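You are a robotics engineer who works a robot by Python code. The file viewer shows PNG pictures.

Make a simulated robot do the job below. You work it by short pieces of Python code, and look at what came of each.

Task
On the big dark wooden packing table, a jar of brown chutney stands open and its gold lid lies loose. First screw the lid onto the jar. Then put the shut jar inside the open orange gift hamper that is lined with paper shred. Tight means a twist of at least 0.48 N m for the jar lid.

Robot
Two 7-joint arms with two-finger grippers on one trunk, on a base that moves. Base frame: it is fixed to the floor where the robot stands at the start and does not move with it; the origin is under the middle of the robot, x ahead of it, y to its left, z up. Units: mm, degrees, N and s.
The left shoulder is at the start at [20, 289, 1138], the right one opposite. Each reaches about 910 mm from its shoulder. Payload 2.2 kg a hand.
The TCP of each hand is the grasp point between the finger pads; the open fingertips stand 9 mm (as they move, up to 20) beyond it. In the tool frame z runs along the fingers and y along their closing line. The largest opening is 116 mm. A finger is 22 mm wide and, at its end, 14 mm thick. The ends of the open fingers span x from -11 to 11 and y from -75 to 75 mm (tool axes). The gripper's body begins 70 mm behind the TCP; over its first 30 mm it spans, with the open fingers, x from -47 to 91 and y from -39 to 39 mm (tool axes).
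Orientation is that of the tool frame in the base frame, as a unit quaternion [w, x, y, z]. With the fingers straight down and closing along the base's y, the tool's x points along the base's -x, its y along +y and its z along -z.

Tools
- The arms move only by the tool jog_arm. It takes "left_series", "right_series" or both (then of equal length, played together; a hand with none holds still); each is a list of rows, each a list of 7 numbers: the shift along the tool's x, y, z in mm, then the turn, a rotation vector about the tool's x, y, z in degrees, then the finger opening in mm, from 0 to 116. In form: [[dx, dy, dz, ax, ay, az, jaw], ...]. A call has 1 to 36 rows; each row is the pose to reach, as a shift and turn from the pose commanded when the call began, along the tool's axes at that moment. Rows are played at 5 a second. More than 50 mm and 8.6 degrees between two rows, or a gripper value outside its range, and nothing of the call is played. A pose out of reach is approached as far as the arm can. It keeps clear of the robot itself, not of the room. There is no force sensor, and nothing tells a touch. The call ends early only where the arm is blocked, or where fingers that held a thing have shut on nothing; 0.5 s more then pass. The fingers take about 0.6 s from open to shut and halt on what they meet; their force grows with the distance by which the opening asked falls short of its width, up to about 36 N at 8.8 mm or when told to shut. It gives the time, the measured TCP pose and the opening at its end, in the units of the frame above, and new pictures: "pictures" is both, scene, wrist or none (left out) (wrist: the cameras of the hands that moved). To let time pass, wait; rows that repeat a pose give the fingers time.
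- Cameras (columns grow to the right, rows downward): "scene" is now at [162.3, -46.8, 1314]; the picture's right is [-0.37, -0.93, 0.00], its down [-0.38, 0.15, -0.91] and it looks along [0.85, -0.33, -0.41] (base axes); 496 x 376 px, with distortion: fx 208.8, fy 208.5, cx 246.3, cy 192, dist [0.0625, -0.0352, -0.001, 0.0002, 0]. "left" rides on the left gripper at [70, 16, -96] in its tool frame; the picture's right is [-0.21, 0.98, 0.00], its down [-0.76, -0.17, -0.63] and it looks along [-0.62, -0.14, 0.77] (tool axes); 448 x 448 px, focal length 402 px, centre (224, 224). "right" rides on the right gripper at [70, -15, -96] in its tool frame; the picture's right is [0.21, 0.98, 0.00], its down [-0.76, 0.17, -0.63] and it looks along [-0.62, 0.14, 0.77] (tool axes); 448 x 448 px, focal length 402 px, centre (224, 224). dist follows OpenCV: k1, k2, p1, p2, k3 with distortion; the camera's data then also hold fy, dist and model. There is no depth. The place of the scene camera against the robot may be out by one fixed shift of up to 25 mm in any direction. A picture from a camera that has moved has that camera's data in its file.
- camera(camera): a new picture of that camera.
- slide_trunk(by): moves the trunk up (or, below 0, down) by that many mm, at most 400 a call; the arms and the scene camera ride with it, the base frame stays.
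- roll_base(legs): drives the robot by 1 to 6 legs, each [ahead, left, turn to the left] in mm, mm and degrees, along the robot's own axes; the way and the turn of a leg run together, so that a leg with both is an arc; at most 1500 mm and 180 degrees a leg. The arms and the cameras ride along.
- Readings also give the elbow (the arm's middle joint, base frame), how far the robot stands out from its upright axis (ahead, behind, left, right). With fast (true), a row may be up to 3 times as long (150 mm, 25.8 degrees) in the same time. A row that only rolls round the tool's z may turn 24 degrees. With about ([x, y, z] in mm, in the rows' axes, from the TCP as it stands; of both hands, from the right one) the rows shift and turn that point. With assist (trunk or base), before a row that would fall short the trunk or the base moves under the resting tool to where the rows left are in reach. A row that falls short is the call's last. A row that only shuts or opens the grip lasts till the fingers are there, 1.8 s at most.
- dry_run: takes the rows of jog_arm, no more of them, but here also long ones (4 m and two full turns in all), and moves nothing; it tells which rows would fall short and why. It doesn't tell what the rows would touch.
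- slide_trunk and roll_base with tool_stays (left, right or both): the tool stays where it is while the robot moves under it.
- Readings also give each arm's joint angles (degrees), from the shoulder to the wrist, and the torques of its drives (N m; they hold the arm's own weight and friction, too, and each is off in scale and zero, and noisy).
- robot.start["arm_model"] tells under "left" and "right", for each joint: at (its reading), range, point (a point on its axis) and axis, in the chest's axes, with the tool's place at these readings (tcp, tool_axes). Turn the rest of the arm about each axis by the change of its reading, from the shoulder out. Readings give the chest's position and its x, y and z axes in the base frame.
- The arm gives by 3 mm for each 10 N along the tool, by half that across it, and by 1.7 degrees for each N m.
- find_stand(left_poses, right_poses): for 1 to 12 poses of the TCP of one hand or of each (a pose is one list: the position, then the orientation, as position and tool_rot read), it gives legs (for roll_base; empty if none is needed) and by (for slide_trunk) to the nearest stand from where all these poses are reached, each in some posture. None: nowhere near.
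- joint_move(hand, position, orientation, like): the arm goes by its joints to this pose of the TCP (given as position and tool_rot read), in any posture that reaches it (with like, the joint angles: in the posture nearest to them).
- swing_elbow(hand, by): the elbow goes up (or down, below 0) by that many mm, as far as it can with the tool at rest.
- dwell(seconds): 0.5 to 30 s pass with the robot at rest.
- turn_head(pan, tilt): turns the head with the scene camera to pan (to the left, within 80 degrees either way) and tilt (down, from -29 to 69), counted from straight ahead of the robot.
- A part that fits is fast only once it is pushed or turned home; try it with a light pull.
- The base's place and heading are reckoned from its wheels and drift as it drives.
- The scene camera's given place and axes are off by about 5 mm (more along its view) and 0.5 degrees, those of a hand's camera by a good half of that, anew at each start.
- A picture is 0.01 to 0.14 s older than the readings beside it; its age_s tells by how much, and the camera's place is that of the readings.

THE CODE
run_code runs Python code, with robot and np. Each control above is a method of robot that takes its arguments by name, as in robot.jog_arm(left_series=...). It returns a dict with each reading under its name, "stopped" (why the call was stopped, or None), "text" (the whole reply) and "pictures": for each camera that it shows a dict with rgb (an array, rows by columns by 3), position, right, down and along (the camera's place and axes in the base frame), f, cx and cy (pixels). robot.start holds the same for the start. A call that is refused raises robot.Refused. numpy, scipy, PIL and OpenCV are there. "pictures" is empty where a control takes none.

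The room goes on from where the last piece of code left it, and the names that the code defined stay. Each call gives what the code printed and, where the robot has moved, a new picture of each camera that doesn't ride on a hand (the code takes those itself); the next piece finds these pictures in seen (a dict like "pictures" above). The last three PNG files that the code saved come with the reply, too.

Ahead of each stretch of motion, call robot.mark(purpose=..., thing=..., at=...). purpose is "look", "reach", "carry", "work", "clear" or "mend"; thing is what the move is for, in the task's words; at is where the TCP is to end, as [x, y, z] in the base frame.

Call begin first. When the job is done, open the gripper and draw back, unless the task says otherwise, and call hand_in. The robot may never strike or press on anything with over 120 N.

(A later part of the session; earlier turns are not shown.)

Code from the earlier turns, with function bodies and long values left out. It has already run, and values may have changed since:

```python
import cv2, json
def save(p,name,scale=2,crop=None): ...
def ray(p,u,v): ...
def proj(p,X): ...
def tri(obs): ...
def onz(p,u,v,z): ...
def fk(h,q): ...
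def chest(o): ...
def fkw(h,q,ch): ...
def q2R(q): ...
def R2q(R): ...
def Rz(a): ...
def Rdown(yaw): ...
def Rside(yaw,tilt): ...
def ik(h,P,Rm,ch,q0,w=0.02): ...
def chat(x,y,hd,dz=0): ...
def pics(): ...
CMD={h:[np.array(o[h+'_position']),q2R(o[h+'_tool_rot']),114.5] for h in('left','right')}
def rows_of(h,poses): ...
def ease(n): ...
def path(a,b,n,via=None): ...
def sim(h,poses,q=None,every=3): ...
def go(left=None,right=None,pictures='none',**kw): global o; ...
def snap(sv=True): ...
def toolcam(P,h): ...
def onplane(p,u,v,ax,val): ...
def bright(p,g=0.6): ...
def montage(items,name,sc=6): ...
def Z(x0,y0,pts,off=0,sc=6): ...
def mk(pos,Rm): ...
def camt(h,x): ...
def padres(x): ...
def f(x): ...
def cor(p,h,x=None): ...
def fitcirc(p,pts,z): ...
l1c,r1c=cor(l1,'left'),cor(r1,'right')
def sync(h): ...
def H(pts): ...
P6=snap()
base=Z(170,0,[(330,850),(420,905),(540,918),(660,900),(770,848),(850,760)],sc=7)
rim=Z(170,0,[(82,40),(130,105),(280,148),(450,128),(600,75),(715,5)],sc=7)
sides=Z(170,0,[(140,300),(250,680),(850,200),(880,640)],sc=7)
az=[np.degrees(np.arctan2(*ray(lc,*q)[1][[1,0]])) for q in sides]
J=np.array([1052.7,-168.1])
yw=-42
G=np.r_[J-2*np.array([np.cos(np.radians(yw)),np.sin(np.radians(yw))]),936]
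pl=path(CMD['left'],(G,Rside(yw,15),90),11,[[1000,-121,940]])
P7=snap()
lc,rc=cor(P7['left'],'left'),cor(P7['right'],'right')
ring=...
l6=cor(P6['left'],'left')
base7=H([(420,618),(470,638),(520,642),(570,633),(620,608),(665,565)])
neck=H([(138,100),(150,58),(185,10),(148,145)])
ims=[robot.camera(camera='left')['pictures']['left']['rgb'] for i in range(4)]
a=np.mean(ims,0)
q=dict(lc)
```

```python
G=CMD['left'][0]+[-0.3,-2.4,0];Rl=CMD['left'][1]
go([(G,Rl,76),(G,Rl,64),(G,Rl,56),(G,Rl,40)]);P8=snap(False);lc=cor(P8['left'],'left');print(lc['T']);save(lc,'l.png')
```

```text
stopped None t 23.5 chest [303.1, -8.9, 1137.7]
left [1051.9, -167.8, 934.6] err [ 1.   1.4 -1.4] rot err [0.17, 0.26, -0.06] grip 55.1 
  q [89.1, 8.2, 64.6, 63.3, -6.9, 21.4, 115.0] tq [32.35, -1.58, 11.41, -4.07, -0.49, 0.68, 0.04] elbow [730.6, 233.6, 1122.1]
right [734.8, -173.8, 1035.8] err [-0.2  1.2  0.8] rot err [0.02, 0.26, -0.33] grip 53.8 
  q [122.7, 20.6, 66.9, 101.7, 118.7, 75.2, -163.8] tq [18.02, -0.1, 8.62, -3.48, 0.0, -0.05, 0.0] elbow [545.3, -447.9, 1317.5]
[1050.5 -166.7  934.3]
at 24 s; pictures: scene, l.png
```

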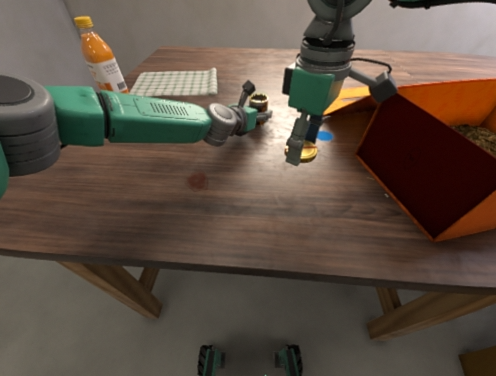

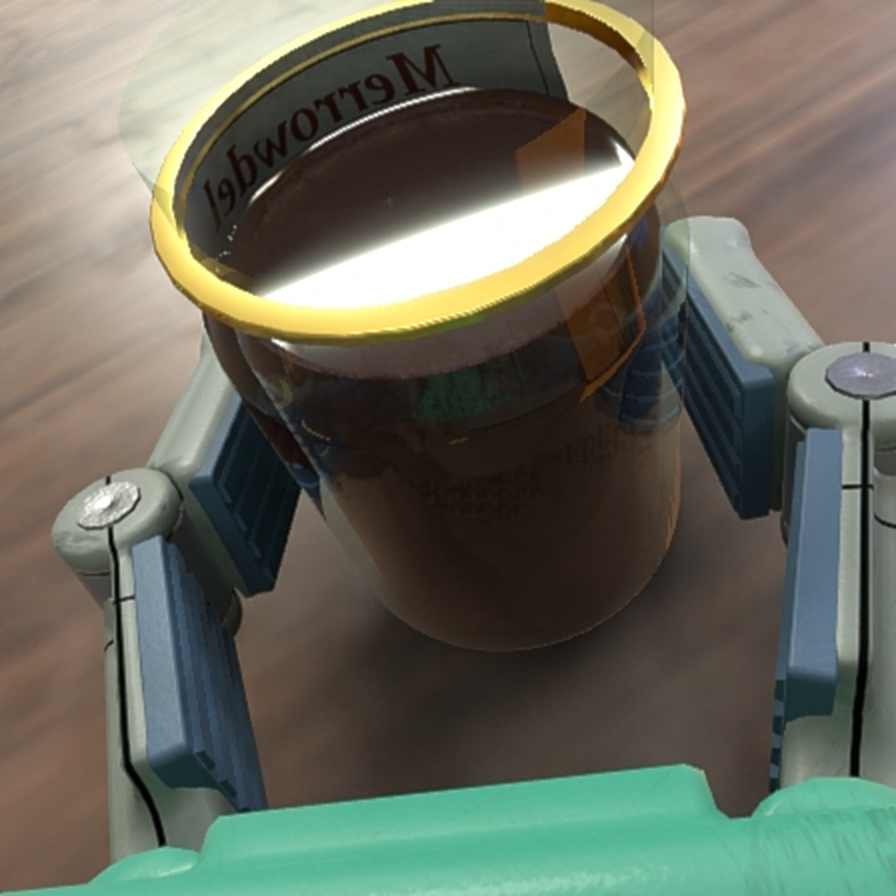

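```python
W=np.array([790,-110,CMD['left'][0][2]-0.5])
n=16
pl=path(CMD['left'],(W,Rside(-55,15),40),n)
lift=[8,15,19,20,20,20,20,20,20,20,19,17,14,11,8,5]
t=np.arange(1,n+1)/n;t=3*t*t-2*t**3
pl=[(CMD['left'][0]+(W-CMD['left'][0])*tt+[0,0,dz],b,c) for (a,b,c),dz,tt in zip(pl,lift,t)]
pl+=[(W+[0,0,2],pl[-1][1],40)]+[(W,pl[-1][1],40)]*3
pr=[tuple(CMD['right'])]*10+path(CMD['right'],(np.array([791,-112,1024.]),Rdown(47),40),10,[[788,-115,1040]])
sim('right',pr,every=20)
d=robot.dry_run(left_series=rows_of('left',pl),right_series=rows_of('right',pr))['text'];print(d)
if d.startswith('every row'):
    robot.mark(purpose="carry",thing="jar of brown chutney, under its gold lid",at=W.tolist())
    go(pl,pr);P9=snap()
    lc,rc=cor(P9['left'],'left'),cor(P9['right'],'right');print(lc['T'],rc['T'])
```

```text
0 [ 735. -175. 1035.] [ 121.6   20.5   66.5   99.8  118.4   75.4 -165.7] 0.0 [ 543.5 -443.7 1313.2]
19 [ 791. -112. 1024.] [ 116.4    8.1   67.9   82.7  119.3   77.2 -171. ] 0.0 [ 583.3 -371.2 1291. ]
every row is in reach
stopped None t 28.7 chest [302.9, -7.0, 1135.9]
left [791.3, -106.5, 934.2] err [ 1.3  3.5 -1.3] rot err [0.27, 0.35, 0.09] grip 55.1 
  q [94.6, 26.7, 59.5, 120.9, -14.4, 48.7, 111.9] tq [25.01, 0.59, 14.18, 0.88, -1.9, 0.79, 0.04] elbow [724.5, 350.9, 1148.2]
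right [791.9, -109.3, 1024.8] err [0.9 2.7 0.8] rot err [0.21, 0.09, -0.23] grip 53.8 
  q [117.2, 8.3, 68.7, 84.6, 119.0, 77.2, -168.9] tq [20.33, 2.18, 8.74, -3.17, 0.08, -0.07, 0.06] elbow [587.9, -380.0, 1295.2]
[ 790.5 -107.7  933.9] [ 793.2 -110.9 1024.3]
at 29 s; pictures: scene, scene.png, l.png, r.png
```

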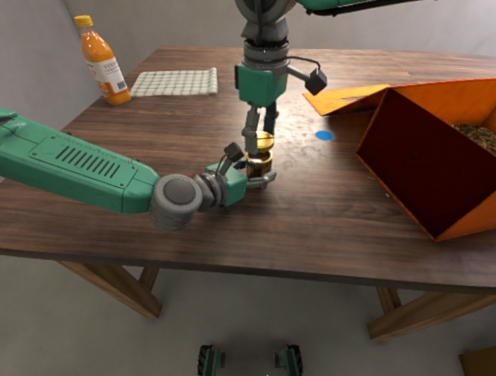

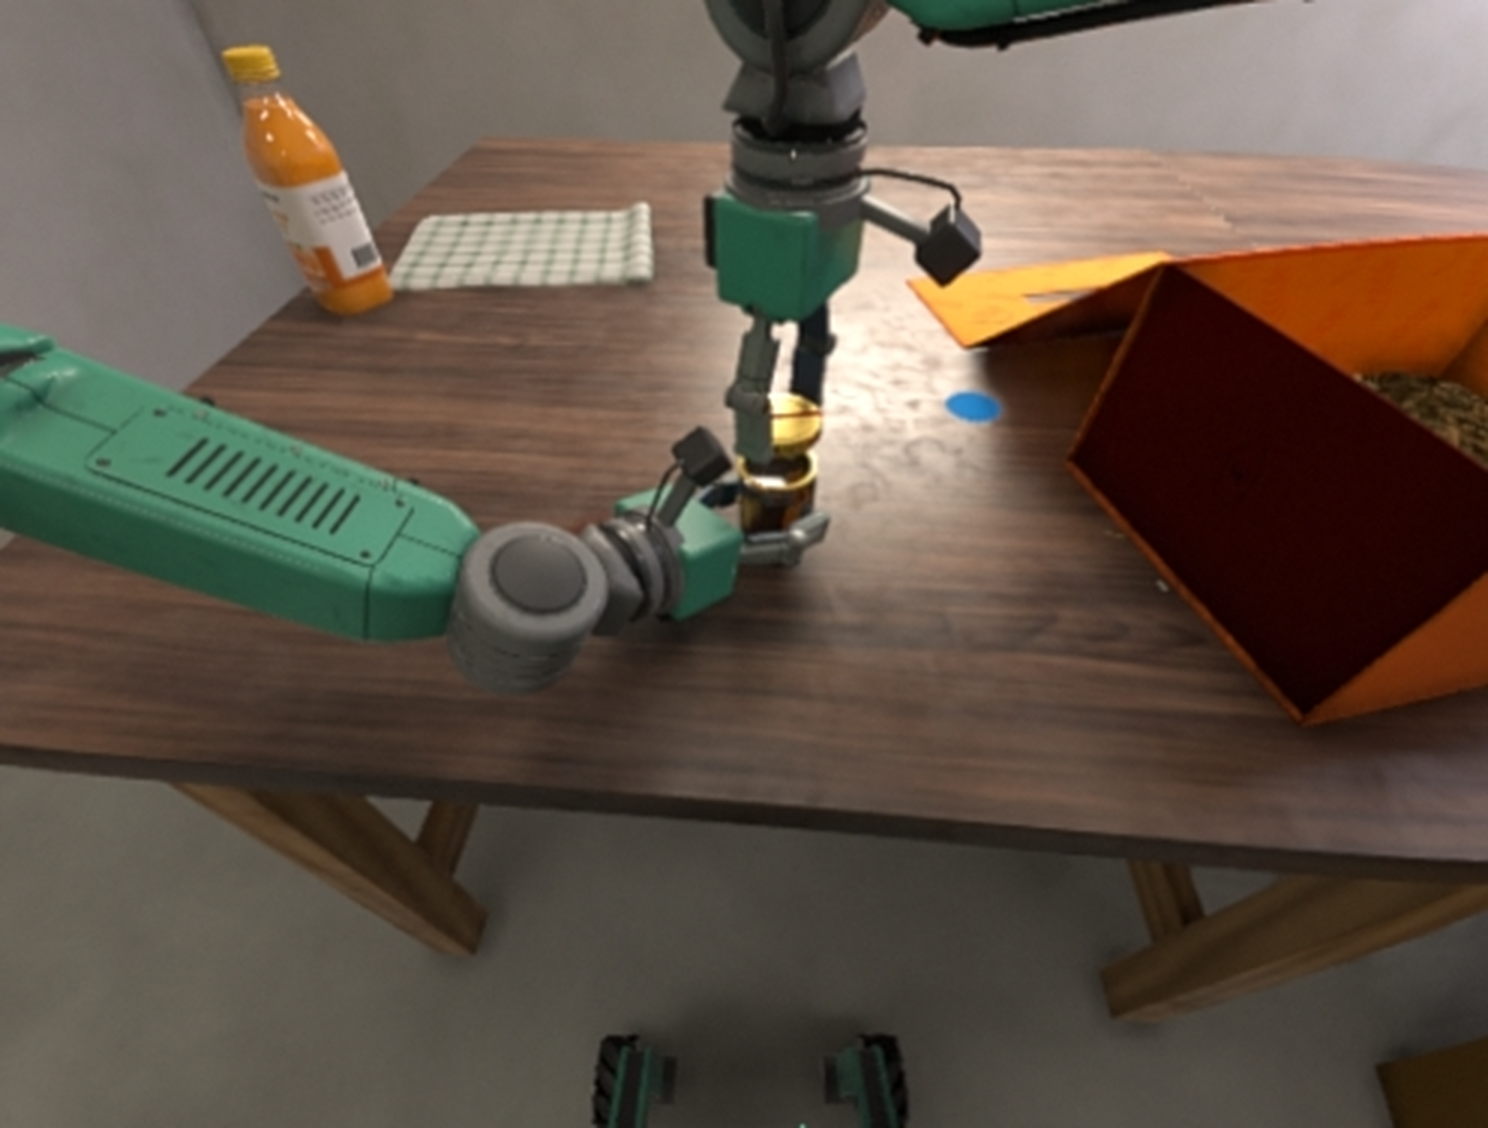

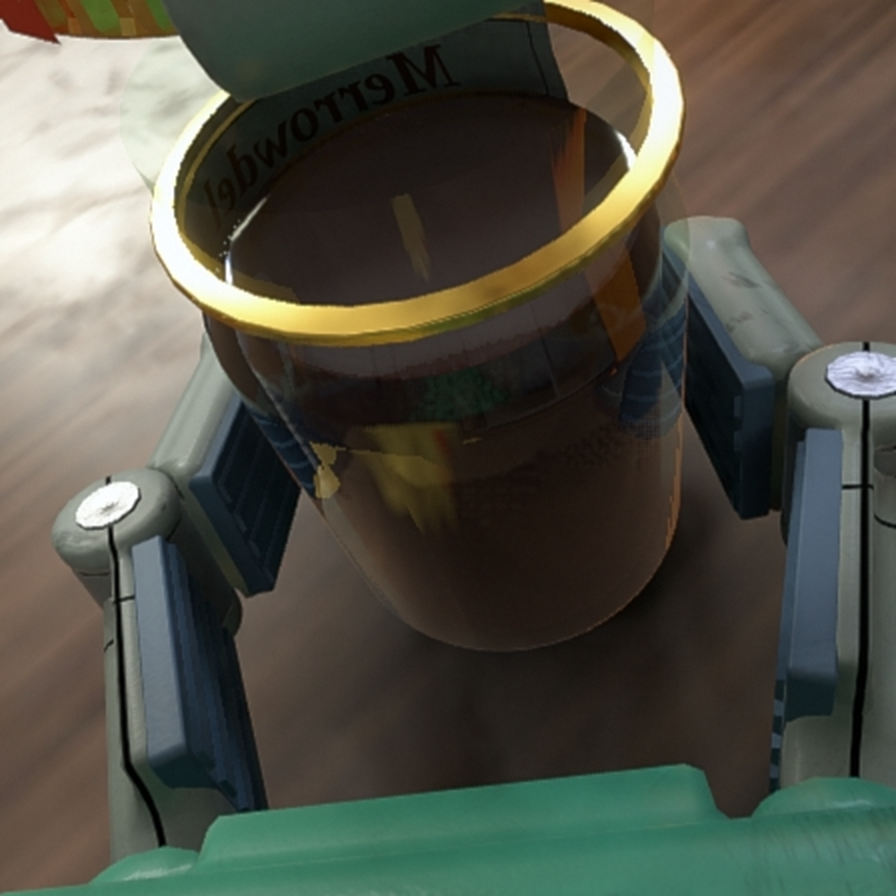

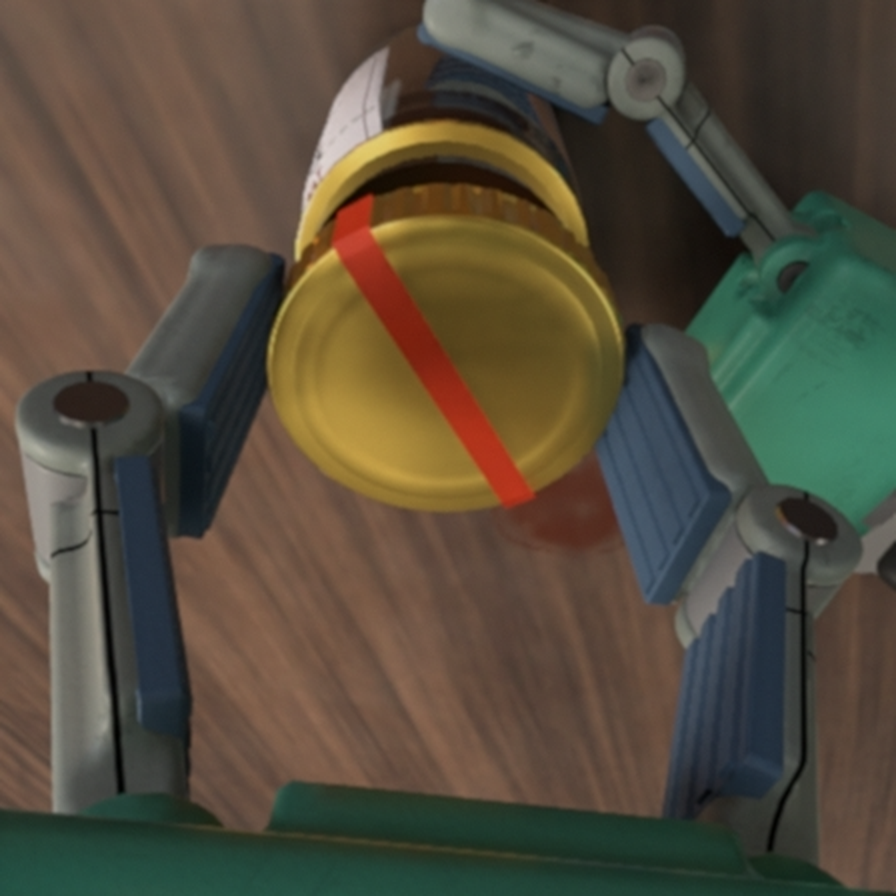

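```python
ringL=H([(150,222),(168,160),(215,100),(620,12),(665,52),(686,110),(668,178),(625,232),(550,286),(465,323),(355,345),(265,338),(200,308),(163,267)])
for z in(975,976,977,978):print(z,fitcirc(lc,ringL,z))
ringR=H([(295,252),(305,208),(330,170),(380,135),(445,120),(500,130),(550,163),(578,205),(589,242)])
for z in(975,976,977,978):print(z,fitcirc(rc,ringR,z))
lidR=H([(267,365),(286,295),(335,245),(445,214),(540,240),(600,295),(625,360),(603,435),(555,483),(447,512),(345,487),(290,435)])
for dz in(8,9,10):print(dz,fitcirc(rc,lidR,rc['T'][2]-dz))
lidB=H([(292,265),(320,226),(380,192),(445,183),(510,195),(570,232),(600,272)])
for dz in(18,19,20):print(dz,fitcirc(rc,lidB,rc['T'][2]-dz))
print('lid bottom in left',[onz(lc,*q,rc['T'][2]-19) for q in H([(60,37),(120,39),(178,36)])])
save(rc,'r.png',6,(120,0,330,160))
```

```text
975 (array([ 792. , -109.9,   28.9]), np.float64(0.34))
976 (array([ 790.9, -108.7,   28.3]), np.float64(0.33))
977 (array([ 789.8, -107.6,   27.7]), np.float64(0.32))
978 (array([ 788.8, -106.4,   27.2]), np.float64(0.32))
975 (array([ 794.8, -109.9,   29. ]), np.float64(0.23))
976 (array([ 794.5, -110.4,   28.8]), np.float64(0.23))
977 (array([ 794.2, -110.8,   28.6]), np.float64(0.23))
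978 (array([ 794. , -111.3,   28.4]), np.float64(0.23))
8 (array([ 793.7, -111. ,   28. ]), np.float64(0.48))
9 (array([ 794.1, -110.4,   28.3]), np.float64(0.48))
10 (array([ 794.4, -109.8,   28.5]), np.float64(0.49))
18 (array([ 793.6, -111.8,   28. ]), np.float64(0.22))
19 (array([ 794. , -111.2,   28.3]), np.float64(0.22))
20 (array([ 794.3, -110.7,   28.5]), np.float64(0.22))
lid bottom in left [array([ 785.8,  -77.9, 1005.3]), array([ 781.2,  -78.5, 1005.3]), array([ 777.4,  -79.5, 1005.3])]
at 29 s; pictures: r.png
```

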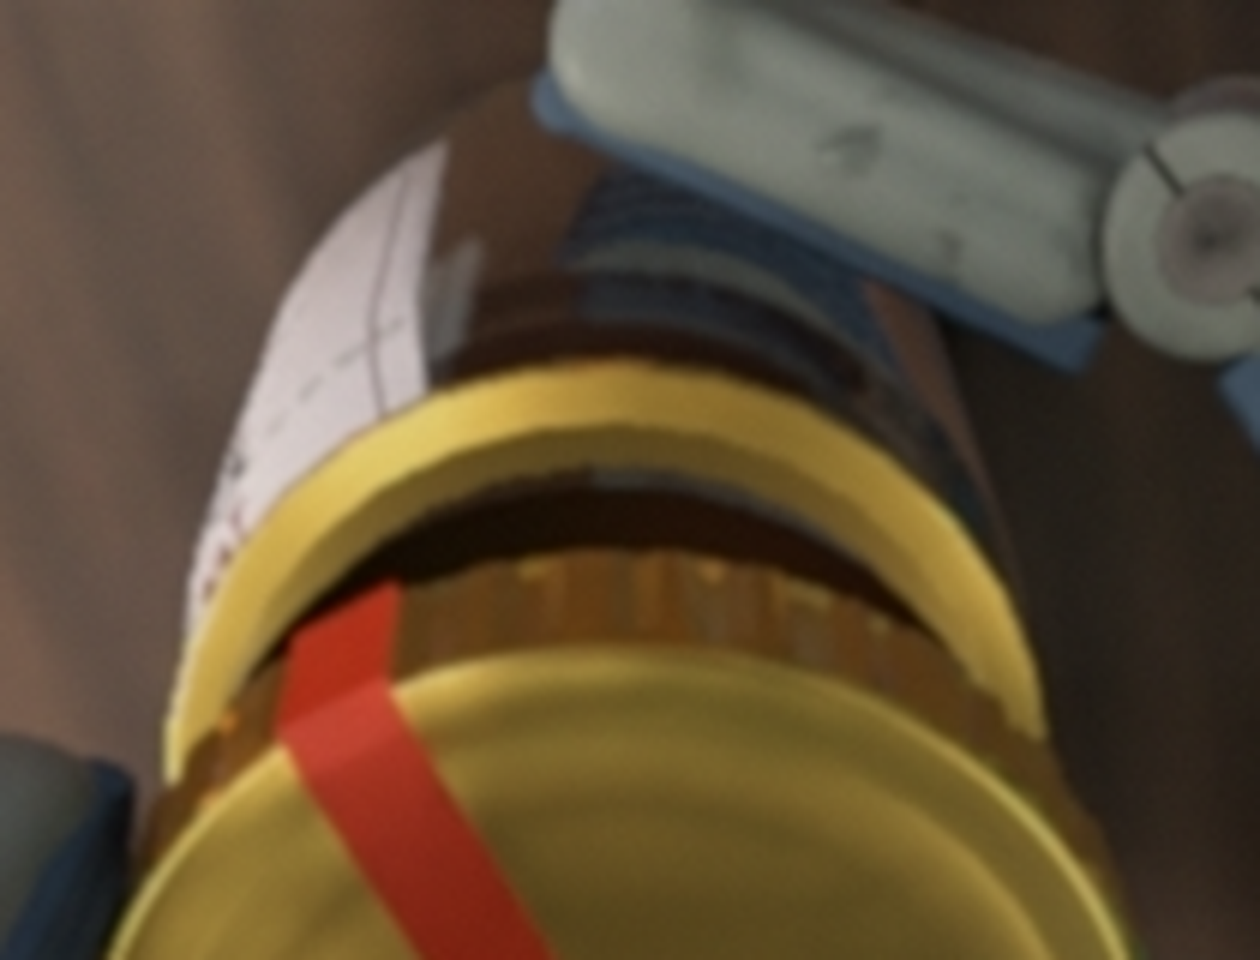

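```python
T=CMD['right'][0]+[0.3,0.7,-25]
robot.mark(purpose="carry",thing="gold lid onto the jar",at=T.tolist())
go(right=path(CMD['right'],(T,Rdown(47),40),8));P10=snap()
lc,rc=cor(P10['left'],'left'),cor(P10['right'],'right');print(lc['T'],rc['T'])
save(P10['scene'],'scene.png',7,(190,60,340,210))
```

```text
stopped None t 30.4 chest [302.4, -7.7, 1136.5]
left [791.4, -106.3, 934.2] err [ 1.4  3.7 -1.3] rot err [0.26, 0.53, 0.04] grip 55.1 
  q [94.5, 26.8, 59.5, 120.8, -14.4, 48.4, 112.0] tq [25.61, -1.82, 14.24, 1.9, -2.0, 0.33, -0.08] elbow [724.5, 350.9, 1148.2]
right [791.5, -107.4, 1007.2] err [0.2 3.9 8.2] rot err [0.08, -0.47, -0.33] grip 53.8 
  q [116.0, 8.2, 67.9, 85.7, 117.3, 75.3, -167.8] tq [14.19, -0.01, 4.35, -1.32, 0.0, -0.61, 0.01] elbow [591.3, -376.5, 1285.0]
[ 790.  -108.7  934.9] [ 790.2 -110.2 1006.9]
at 30 s; pictures: scene, l.png, r.png, scene.png
```

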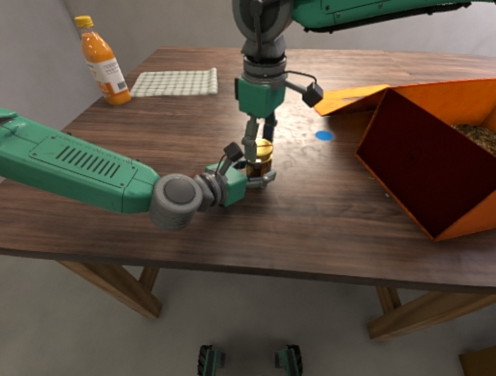

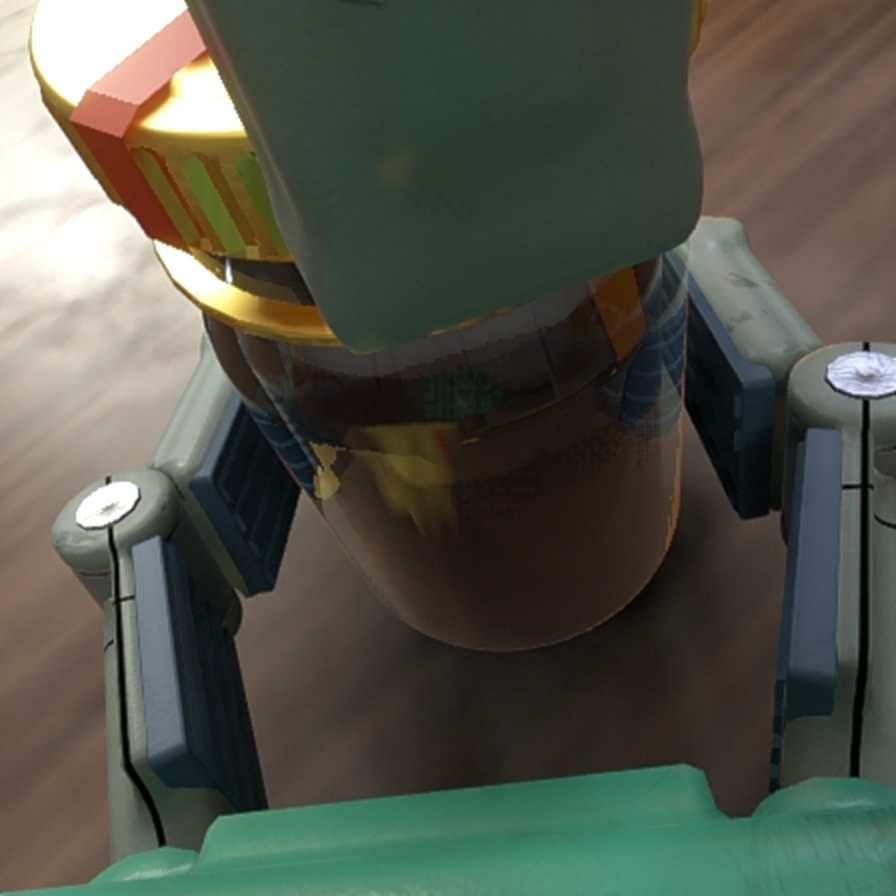

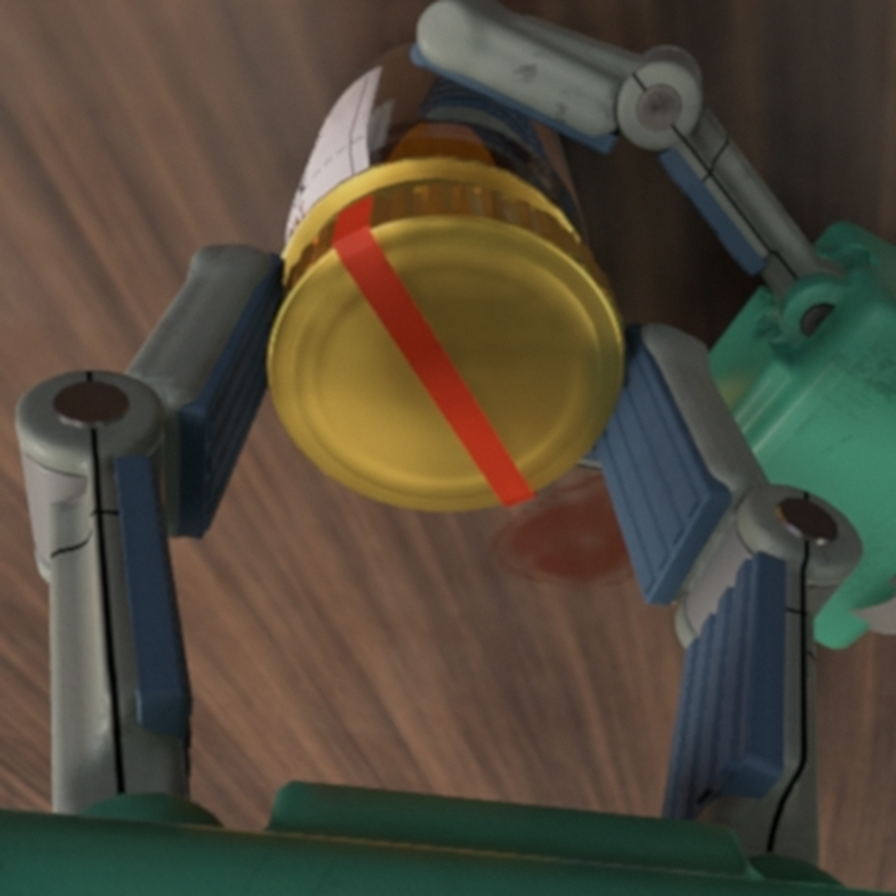

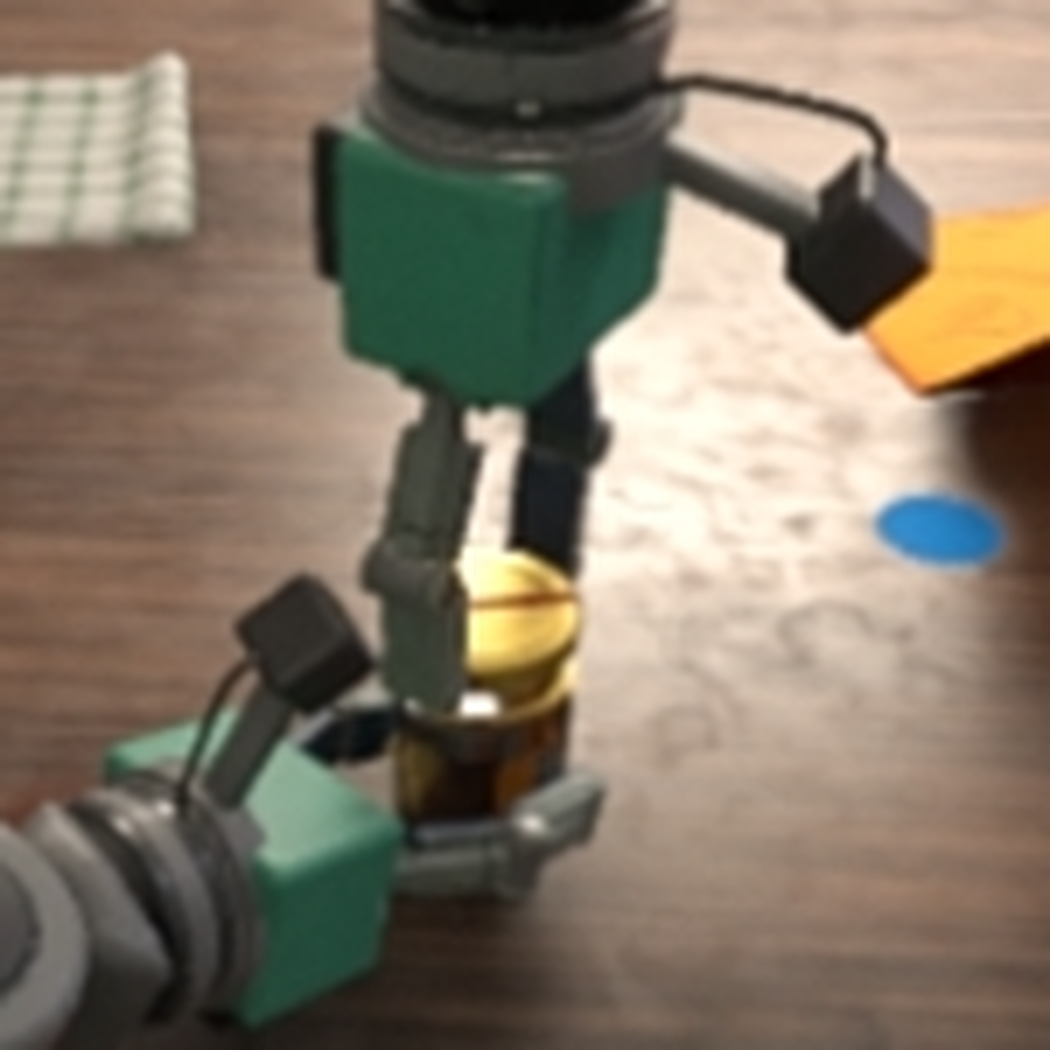

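```python
save(rc,'r.png',6,(120,40,330,200))
ringR=H([(281,255),(300,222),(325,195),(380,165),(437,157),(495,167),(545,198),(570,222),(583,245)])
for z in(974,975,976,977,978):print(z,fitcirc(rc,ringR,z))
print(fitcirc(rc,lidR,rc['T'][2]-9),fitcirc(rc,lidB,rc['T'][2]-19))
for z in(975,976,977):print(z,fitcirc(lc,ringL,z))
print('tri stripe top',tri([(lc,98/2,128/2),(rc,521/2,503/2)]))
for z in(984,986,988):
    print(z,[onz(lc,*q,z) for q in H([(118,203),(192,250),(240,259),(292,262)])])
for z in(995,996,997,998,999):
    print(z,fitcirc(lc,H([(30,35),(40,72),(72,108),(140,140),(245,146),(707,10),(700,40),(36,0)]),z))
```

```text
974 (array([ 793.7, -109.4,   29.3]), np.float64(0.19))
975 (array([ 793.4, -109.9,   29.1]), np.float64(0.19))
976 (array([ 793.1, -110.4,   28.8]), np.float64(0.19))
977 (array([ 792.8, -110.9,   28.6]), np.float64(0.19))
978 (array([ 792.4, -111.4,   28.4]), np.float64(0.19))
(array([ 791.2, -109.7,   28.3]), np.float64(0.41)) (array([ 791.1, -110.6,   28.2]), np.float64(0.21))
975 (array([ 792.7, -112.1,   29.4]), np.float64(0.39))
976 (array([ 791.6, -111. ,   28.9]), np.float64(0.39))
977 (array([ 790.6, -109.9,   28.3]), np.float64(0.38))
tri stripe top (array([792.4, -81. , 997.9]), [0.5, 0.5])
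984 [array([805.9, -85.8, 984. ]), array([793.5, -83.3, 984. ]), array([788.3, -83.9, 984. ]), array([783.5, -85.2, 984. ])]
986 [array([802.7, -84.2, 986. ]), array([790.9, -81.9, 986. ]), array([785.9, -82.5, 986. ]), array([781.3, -83.7, 986. ])]
988 [array([799.5, -82.7, 988. ]), array([788.3, -80.5, 988. ]), array([783.5, -81.1, 988. ]), array([779.2, -82.2, 988. ])]
995 (array([ 792. , -122.3,   38.4]), np.float64(1.22))
996 (array([ 790.3, -120.1,   37.2]), np.float64(1.18))
997 (array([ 788.6, -117.9,   35.9]), np.float64(1.14))
998 (array([ 786.8, -115.7,   34.7]), np.float64(1.1))
999 (array([ 785.1, -113.5,   33.4]), np.float64(1.06))
at 30 s; pictures: r.png
```

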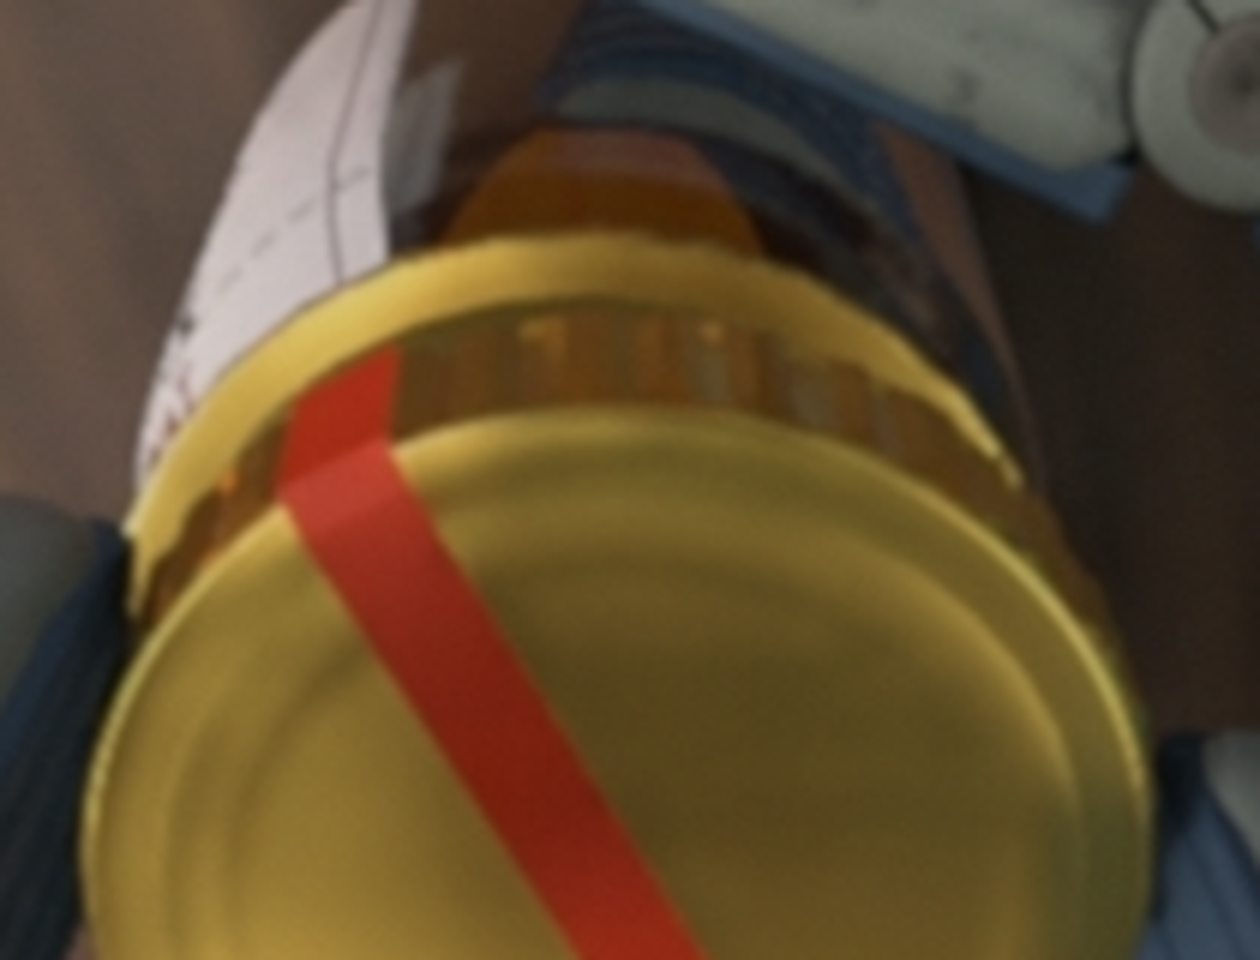

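```python
T=CMD['right'][0]
robot.mark(purpose="mend",thing="gold lid, centred on the jar's neck",at=[793,-111,1007])
go(right=[(T+d,Rdown(47),40) for d in([0,0,4],[0.5,-0.1,7.5],[1.4,-0.4,8.5],[1.8,-0.5,8.5])]);P11=snap(False)
lc,rc=cor(P11['left'],'left'),cor(P11['right'],'right');print(lc['T'],rc['T'])
def ringfit(rc,z,show=True):
    a=np.asarray(rc['rgb']).astype(float);g=cv2.GaussianBlur(a[...,1]-a[...,2],(0,0),0.6);pts=[]
    from scipy.ndimage import map_coordinates
    for ang in np.radians(np.arange(-62,63,6)):
        rr=np.arange(110,50,-0.25);u=220+rr*np.sin(ang);v=160-rr*np.cos(ang)
        pf=map_coordinates(g,[v-.5,u-.5],order=1);gg=map_coordinates(a[...,1],[v-.5,u-.5],order=1)
        i=np.where((pf>40)&(gg>85))[0]
        if len(i):pts.append((u[i[0]],v[i[0]]))
    return fitcirc(rc,pts,z)
for P in(P9,P10,P11):
    c=cor(P['right'],'right');rf=ringfit(c,976);lf=fitcirc(c,lidB,c['T'][2]-19);print(rf,lf,np.round(rf[0][:2]-lf[0][:2],2).tolist())
save(rc,'r.png',6,(120,40,330,200));save(lc,'l.png')
```

```text
stopped None t 31.3 chest [301.5, -6.9, 1136.8]
left [791.2, -106.3, 934.2] err [ 1.2  3.7 -1.3] rot err [0.31, 0.22, 0.19] grip 55.1 
  q [94.6, 26.7, 59.4, 120.9, -14.4, 48.7, 111.8] tq [25.09, -0.24, 13.4, 1.34, -1.64, 0.84, 0.02] elbow [724.5, 350.9, 1148.2]
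right [793.2, -111.2, 1009.4] err [0.1 0.6 1.9] rot err [0.16, 0.2, -0.12] grip 53.8 
  q [115.8, 8.2, 68.2, 84.8, 117.9, 76.1, -168.6] tq [19.76, 1.0, 8.82, -3.06, 0.02, -0.02, 0.0] elbow [591.1, -373.1, 1285.6]
[ 790.3 -107.   935.7] [ 793.3 -111.3 1007.7]
(array([ 794.6, -110.2,   28.8]), np.float64(0.28)) (array([ 794. , -111.2,   28.3]), np.float64(0.22)) [0.66, 1.03]
(array([ 793.8, -109.5,   29.4]), np.float64(3.56)) (array([ 791.1, -110.6,   28.2]), np.float64(0.21)) [2.72, 1.12]
(array([ 793.7, -110.7,   28.8]), np.float64(0.33)) (array([ 794.1, -111.6,   28.3]), np.float64(0.23)) [-0.36, 0.91]
at 31 s; pictures: scene, r.png, l.png
```

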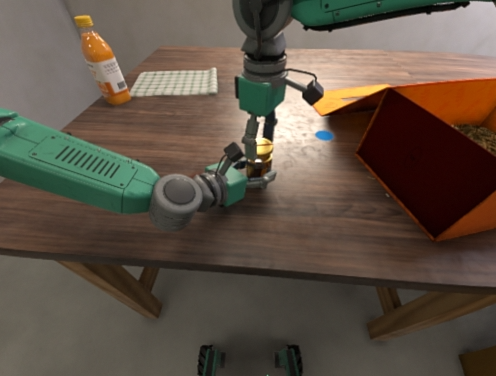

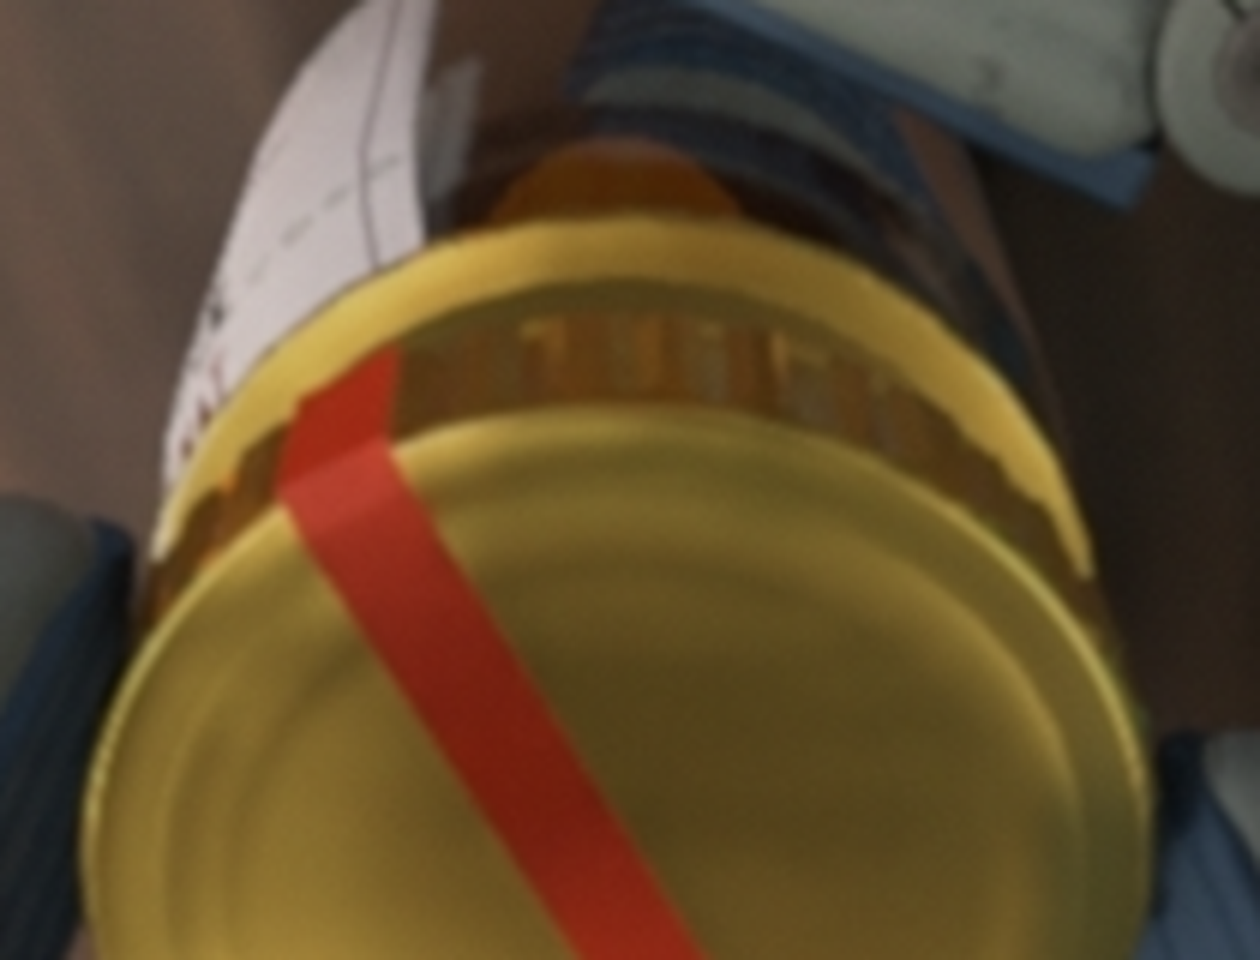

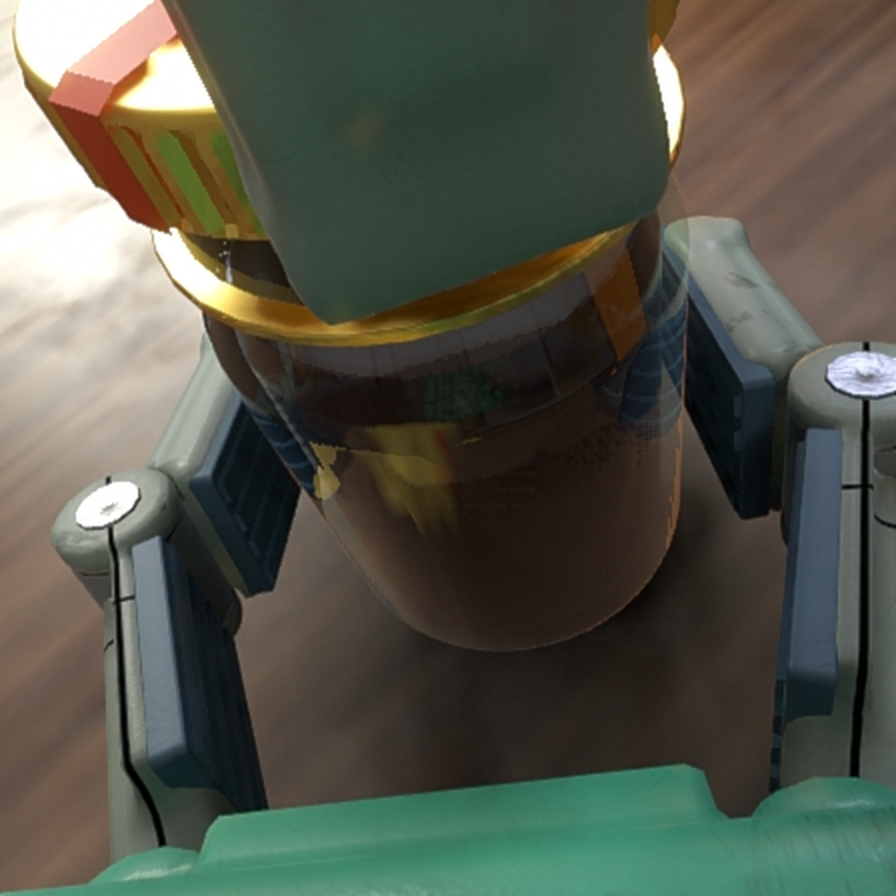

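```python
def azs(c,pts):return np.array([np.degrees(np.arctan2(*ray(c,*q)[1][[1,0]])) for q in pts])
np.set_printoptions(precision=2,suppress=True)
print('ring',azs(lc,ringL),azs(lc,H([(684,130),(682,85),(153,245)])))
print('lid',azs(lc,H([(14,35),(22,75),(55,130),(95,183),(680,5),(677,20),(668,38)])))
print(lc['position'])
print('R ring',azs(rc,Z(120,40,[(150,555),(1092,570)])),'R lid',azs(rc,Z(120,40,[(82,830),(90,770),(1153,800),(1145,750)])))
montage([(lc,(0,0,110,150)),(lc,(280,0,390,150))],'a.png')
```

```text
ring [-26.25 -29.75 -34.71 -64.   -67.05 -68.64 -67.36 -63.68 -56.37 -47.45
 -36.45 -29.24 -25.83 -25.18] [-68.53 -68.3  -25.48]
lid [-25.52 -24.57 -24.32 -24.52 -68.03 -67.85 -67.25]
[ 738.76  -52.65 1026.48]
R ring [36.85 82.93] R lid [37.52 37.13 82.23 82.57]
at 31 s; pictures: a.png
```

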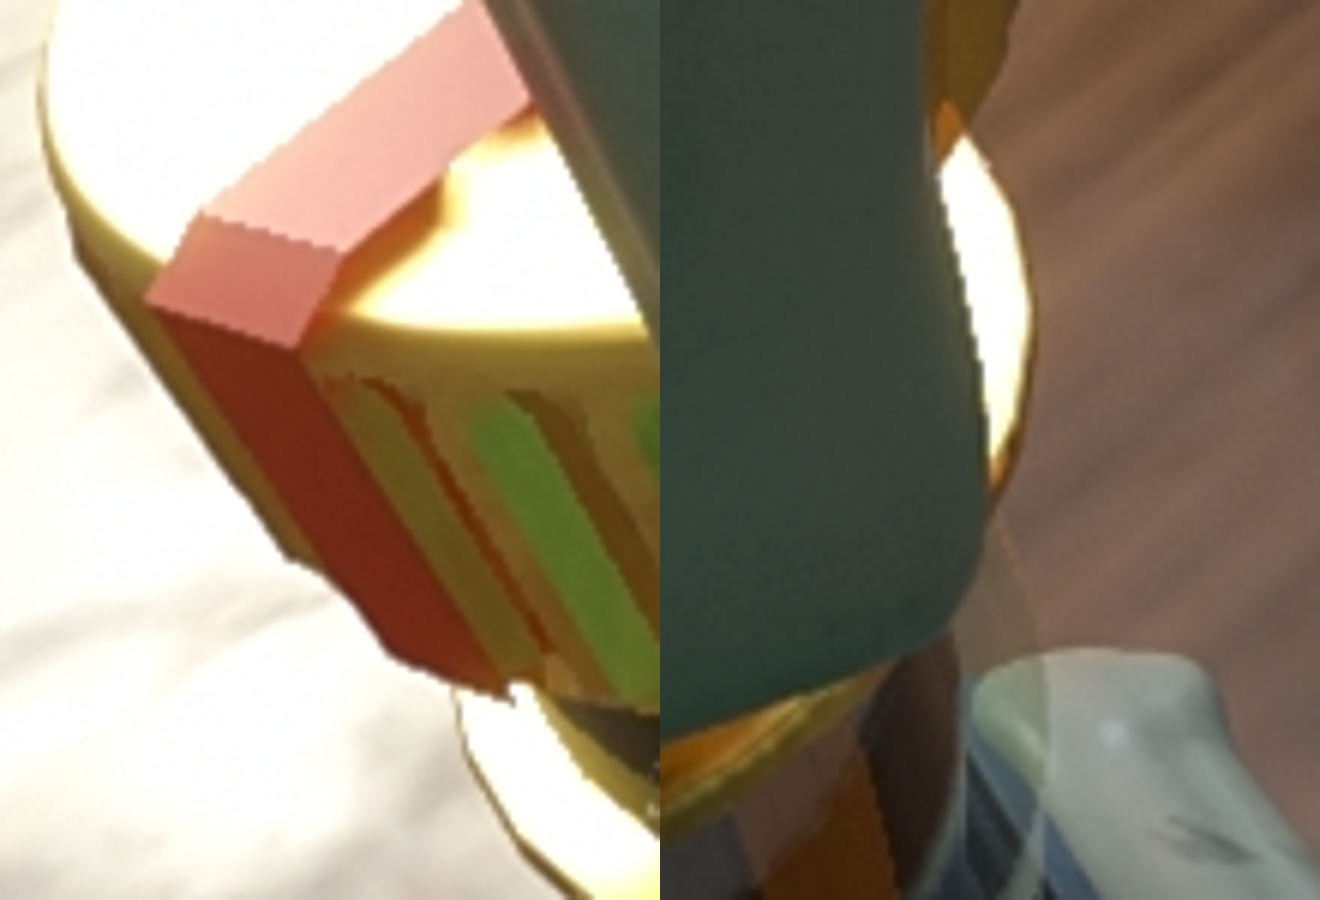

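```python
T=CMD['right'][0]
robot.mark(purpose="carry",thing="gold lid onto the jar",at=[793,-111,1002])
go(right=[(T+d,Rdown(47),40) for d in([-0.2,-0.6,-0.7],[-0.2,-0.6,-2],[-0.2,-0.6,-3.5],[-0.2,-0.6,-5],[-0.2,-0.6,-6.5])]);P12=snap(False)
lc,rc=cor(P12['left'],'left'),cor(P12['right'],'right');print(lc['T'],rc['T'])
save(rc,'r.png',6,(120,40,330,200));save(lc,'l.png')
```

```text
stopped None t 32.6 chest [301.7, -6.9, 1136.8]
left [791.4, -106.3, 934.3] err [ 1.4  3.7 -1.2] rot err [0.22, 0.27, 0.13] grip 55.1 
  q [94.6, 26.8, 59.5, 121.0, -14.5, 48.7, 111.9] tq [25.12, -0.06, 13.29, 0.37, -1.49, 1.14, 0.04] elbow [724.5, 350.9, 1148.2]
right [792.9, -109.0, 1002.2] err [0.  3.4 1.2] rot err [0.21, 0.09, -0.12] grip 53.8 
  q [115.3, 8.2, 67.9, 85.4, 117.4, 75.4, -168.2] tq [20.18, 1.84, 8.67, -2.95, -0.01, 0.01, 0.03] elbow [593.4, -377.3, 1283.7]
[ 790.45 -107.    935.78] [ 792.22 -110.17 1001.31]
at 33 s; pictures: scene, r.png, l.png
```

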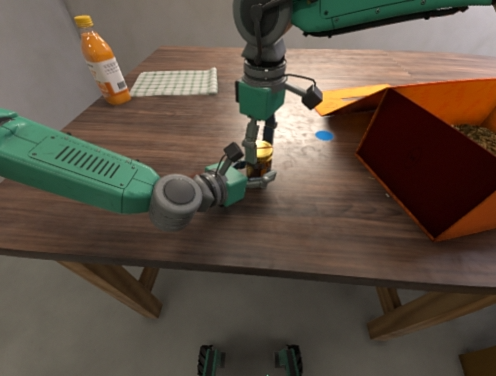

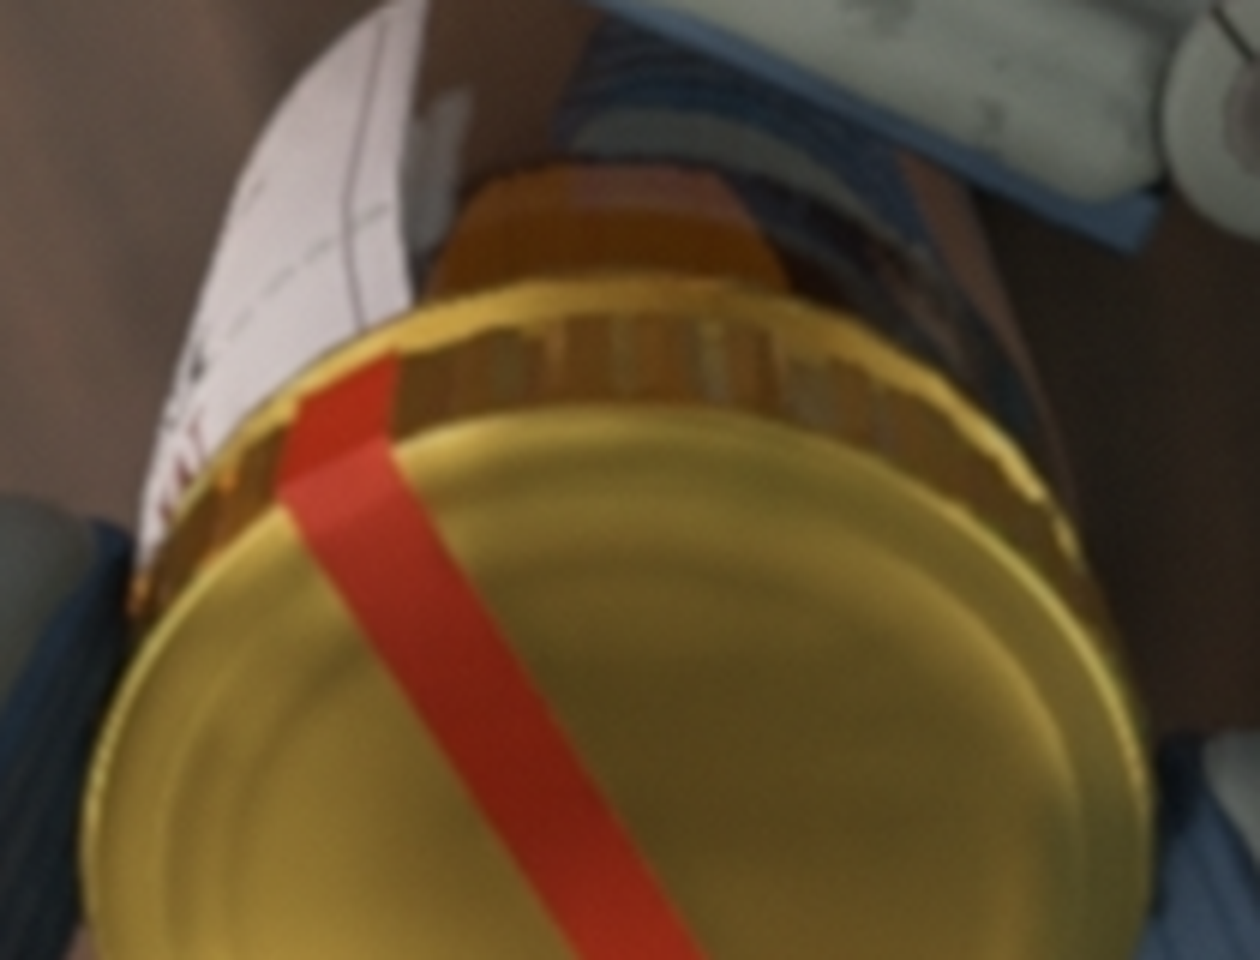

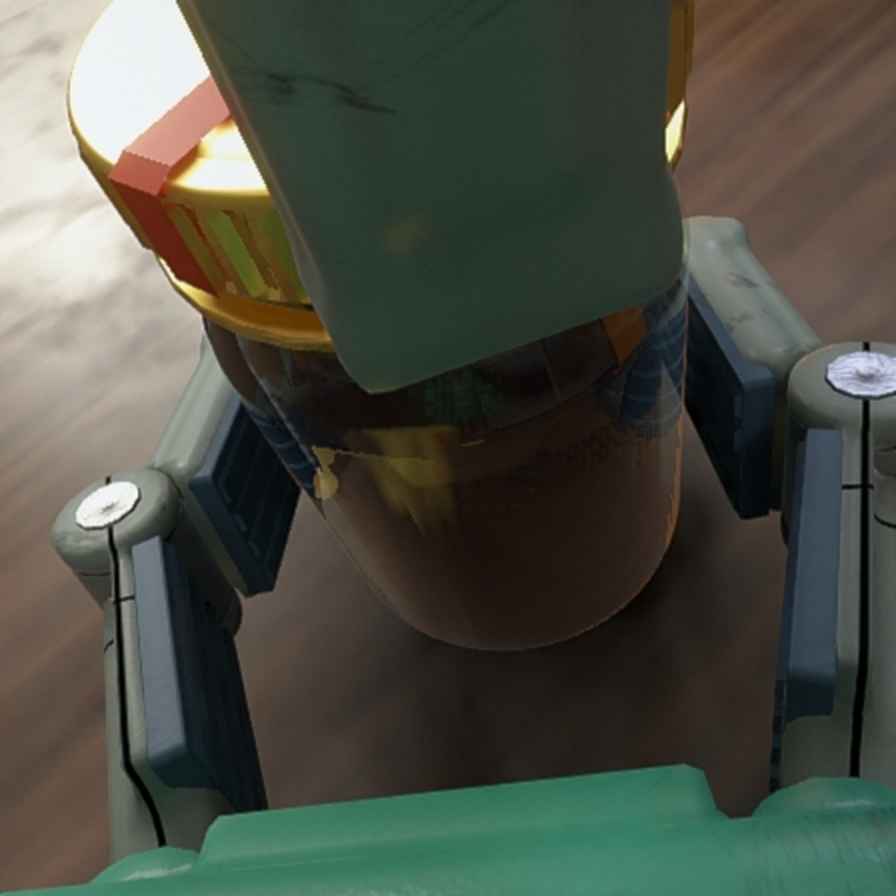

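```python
robot.mark(purpose="work",thing="gold lid, screwed onto the jar",at=[793,-110,997])
YAW=47.
def turn(ang,dz,n,pre=()):
    global YAW
    T=CMD['right'][0];ps=[(T+[0,0,-d],Rdown(YAW),40) for d in pre];d0=pre[-1] if pre else 0
    ps+=[(T+[0,0,-d0-dz*t],Rdown(YAW-ang*t),40) for t in ease(n)]
    go(right=ps);YAW-=ang
    P=snap(False);lc,rc=cor(P['left'],'left'),cor(P['right'],'right');print('turned',47-YAW,lc['T'],rc['T'])
    save(lc,'l.png');save(rc,'r.png');return P
P13=turn(175,1.5,28,pre=(1.2,2.4,3.2))
save(P13['scene'],'scene.png',7,(190,60,340,210))
```

```text
stopped None t 39.1 chest [302.4, -6.5, 1137.2]
left [799.3, -105.3, 935.0] err [ 9.3  4.7 -0.5] rot err [0.12, 0.55, -0.42] grip 54.6 
  q [94.6, 27.3, 59.6, 119.6, -15.0, 46.3, 112.4] tq [21.91, -8.19, 13.17, 13.47, -2.41, -1.79, -0.18] elbow [722.1, 357.7, 1148.1]
right [786.2, -108.5, 999.6] err [-6.7  3.9  3.3] rot err [0.22, 1.64, 1.64] grip 52.9 
  q [129.6, -1.3, 46.5, 85.4, 142.4, 61.5, -8.3] tq [18.27, 6.63, 1.08, -11.16, -2.39, -2.77, 0.9] elbow [562.2, -314.9, 1353.1]
turned 175.0 [ 797.9  -105.94  934.84] [ 785.5  -108.34  999.07]
at 39 s; pictures: scene, l.png, r.png, scene.png
```

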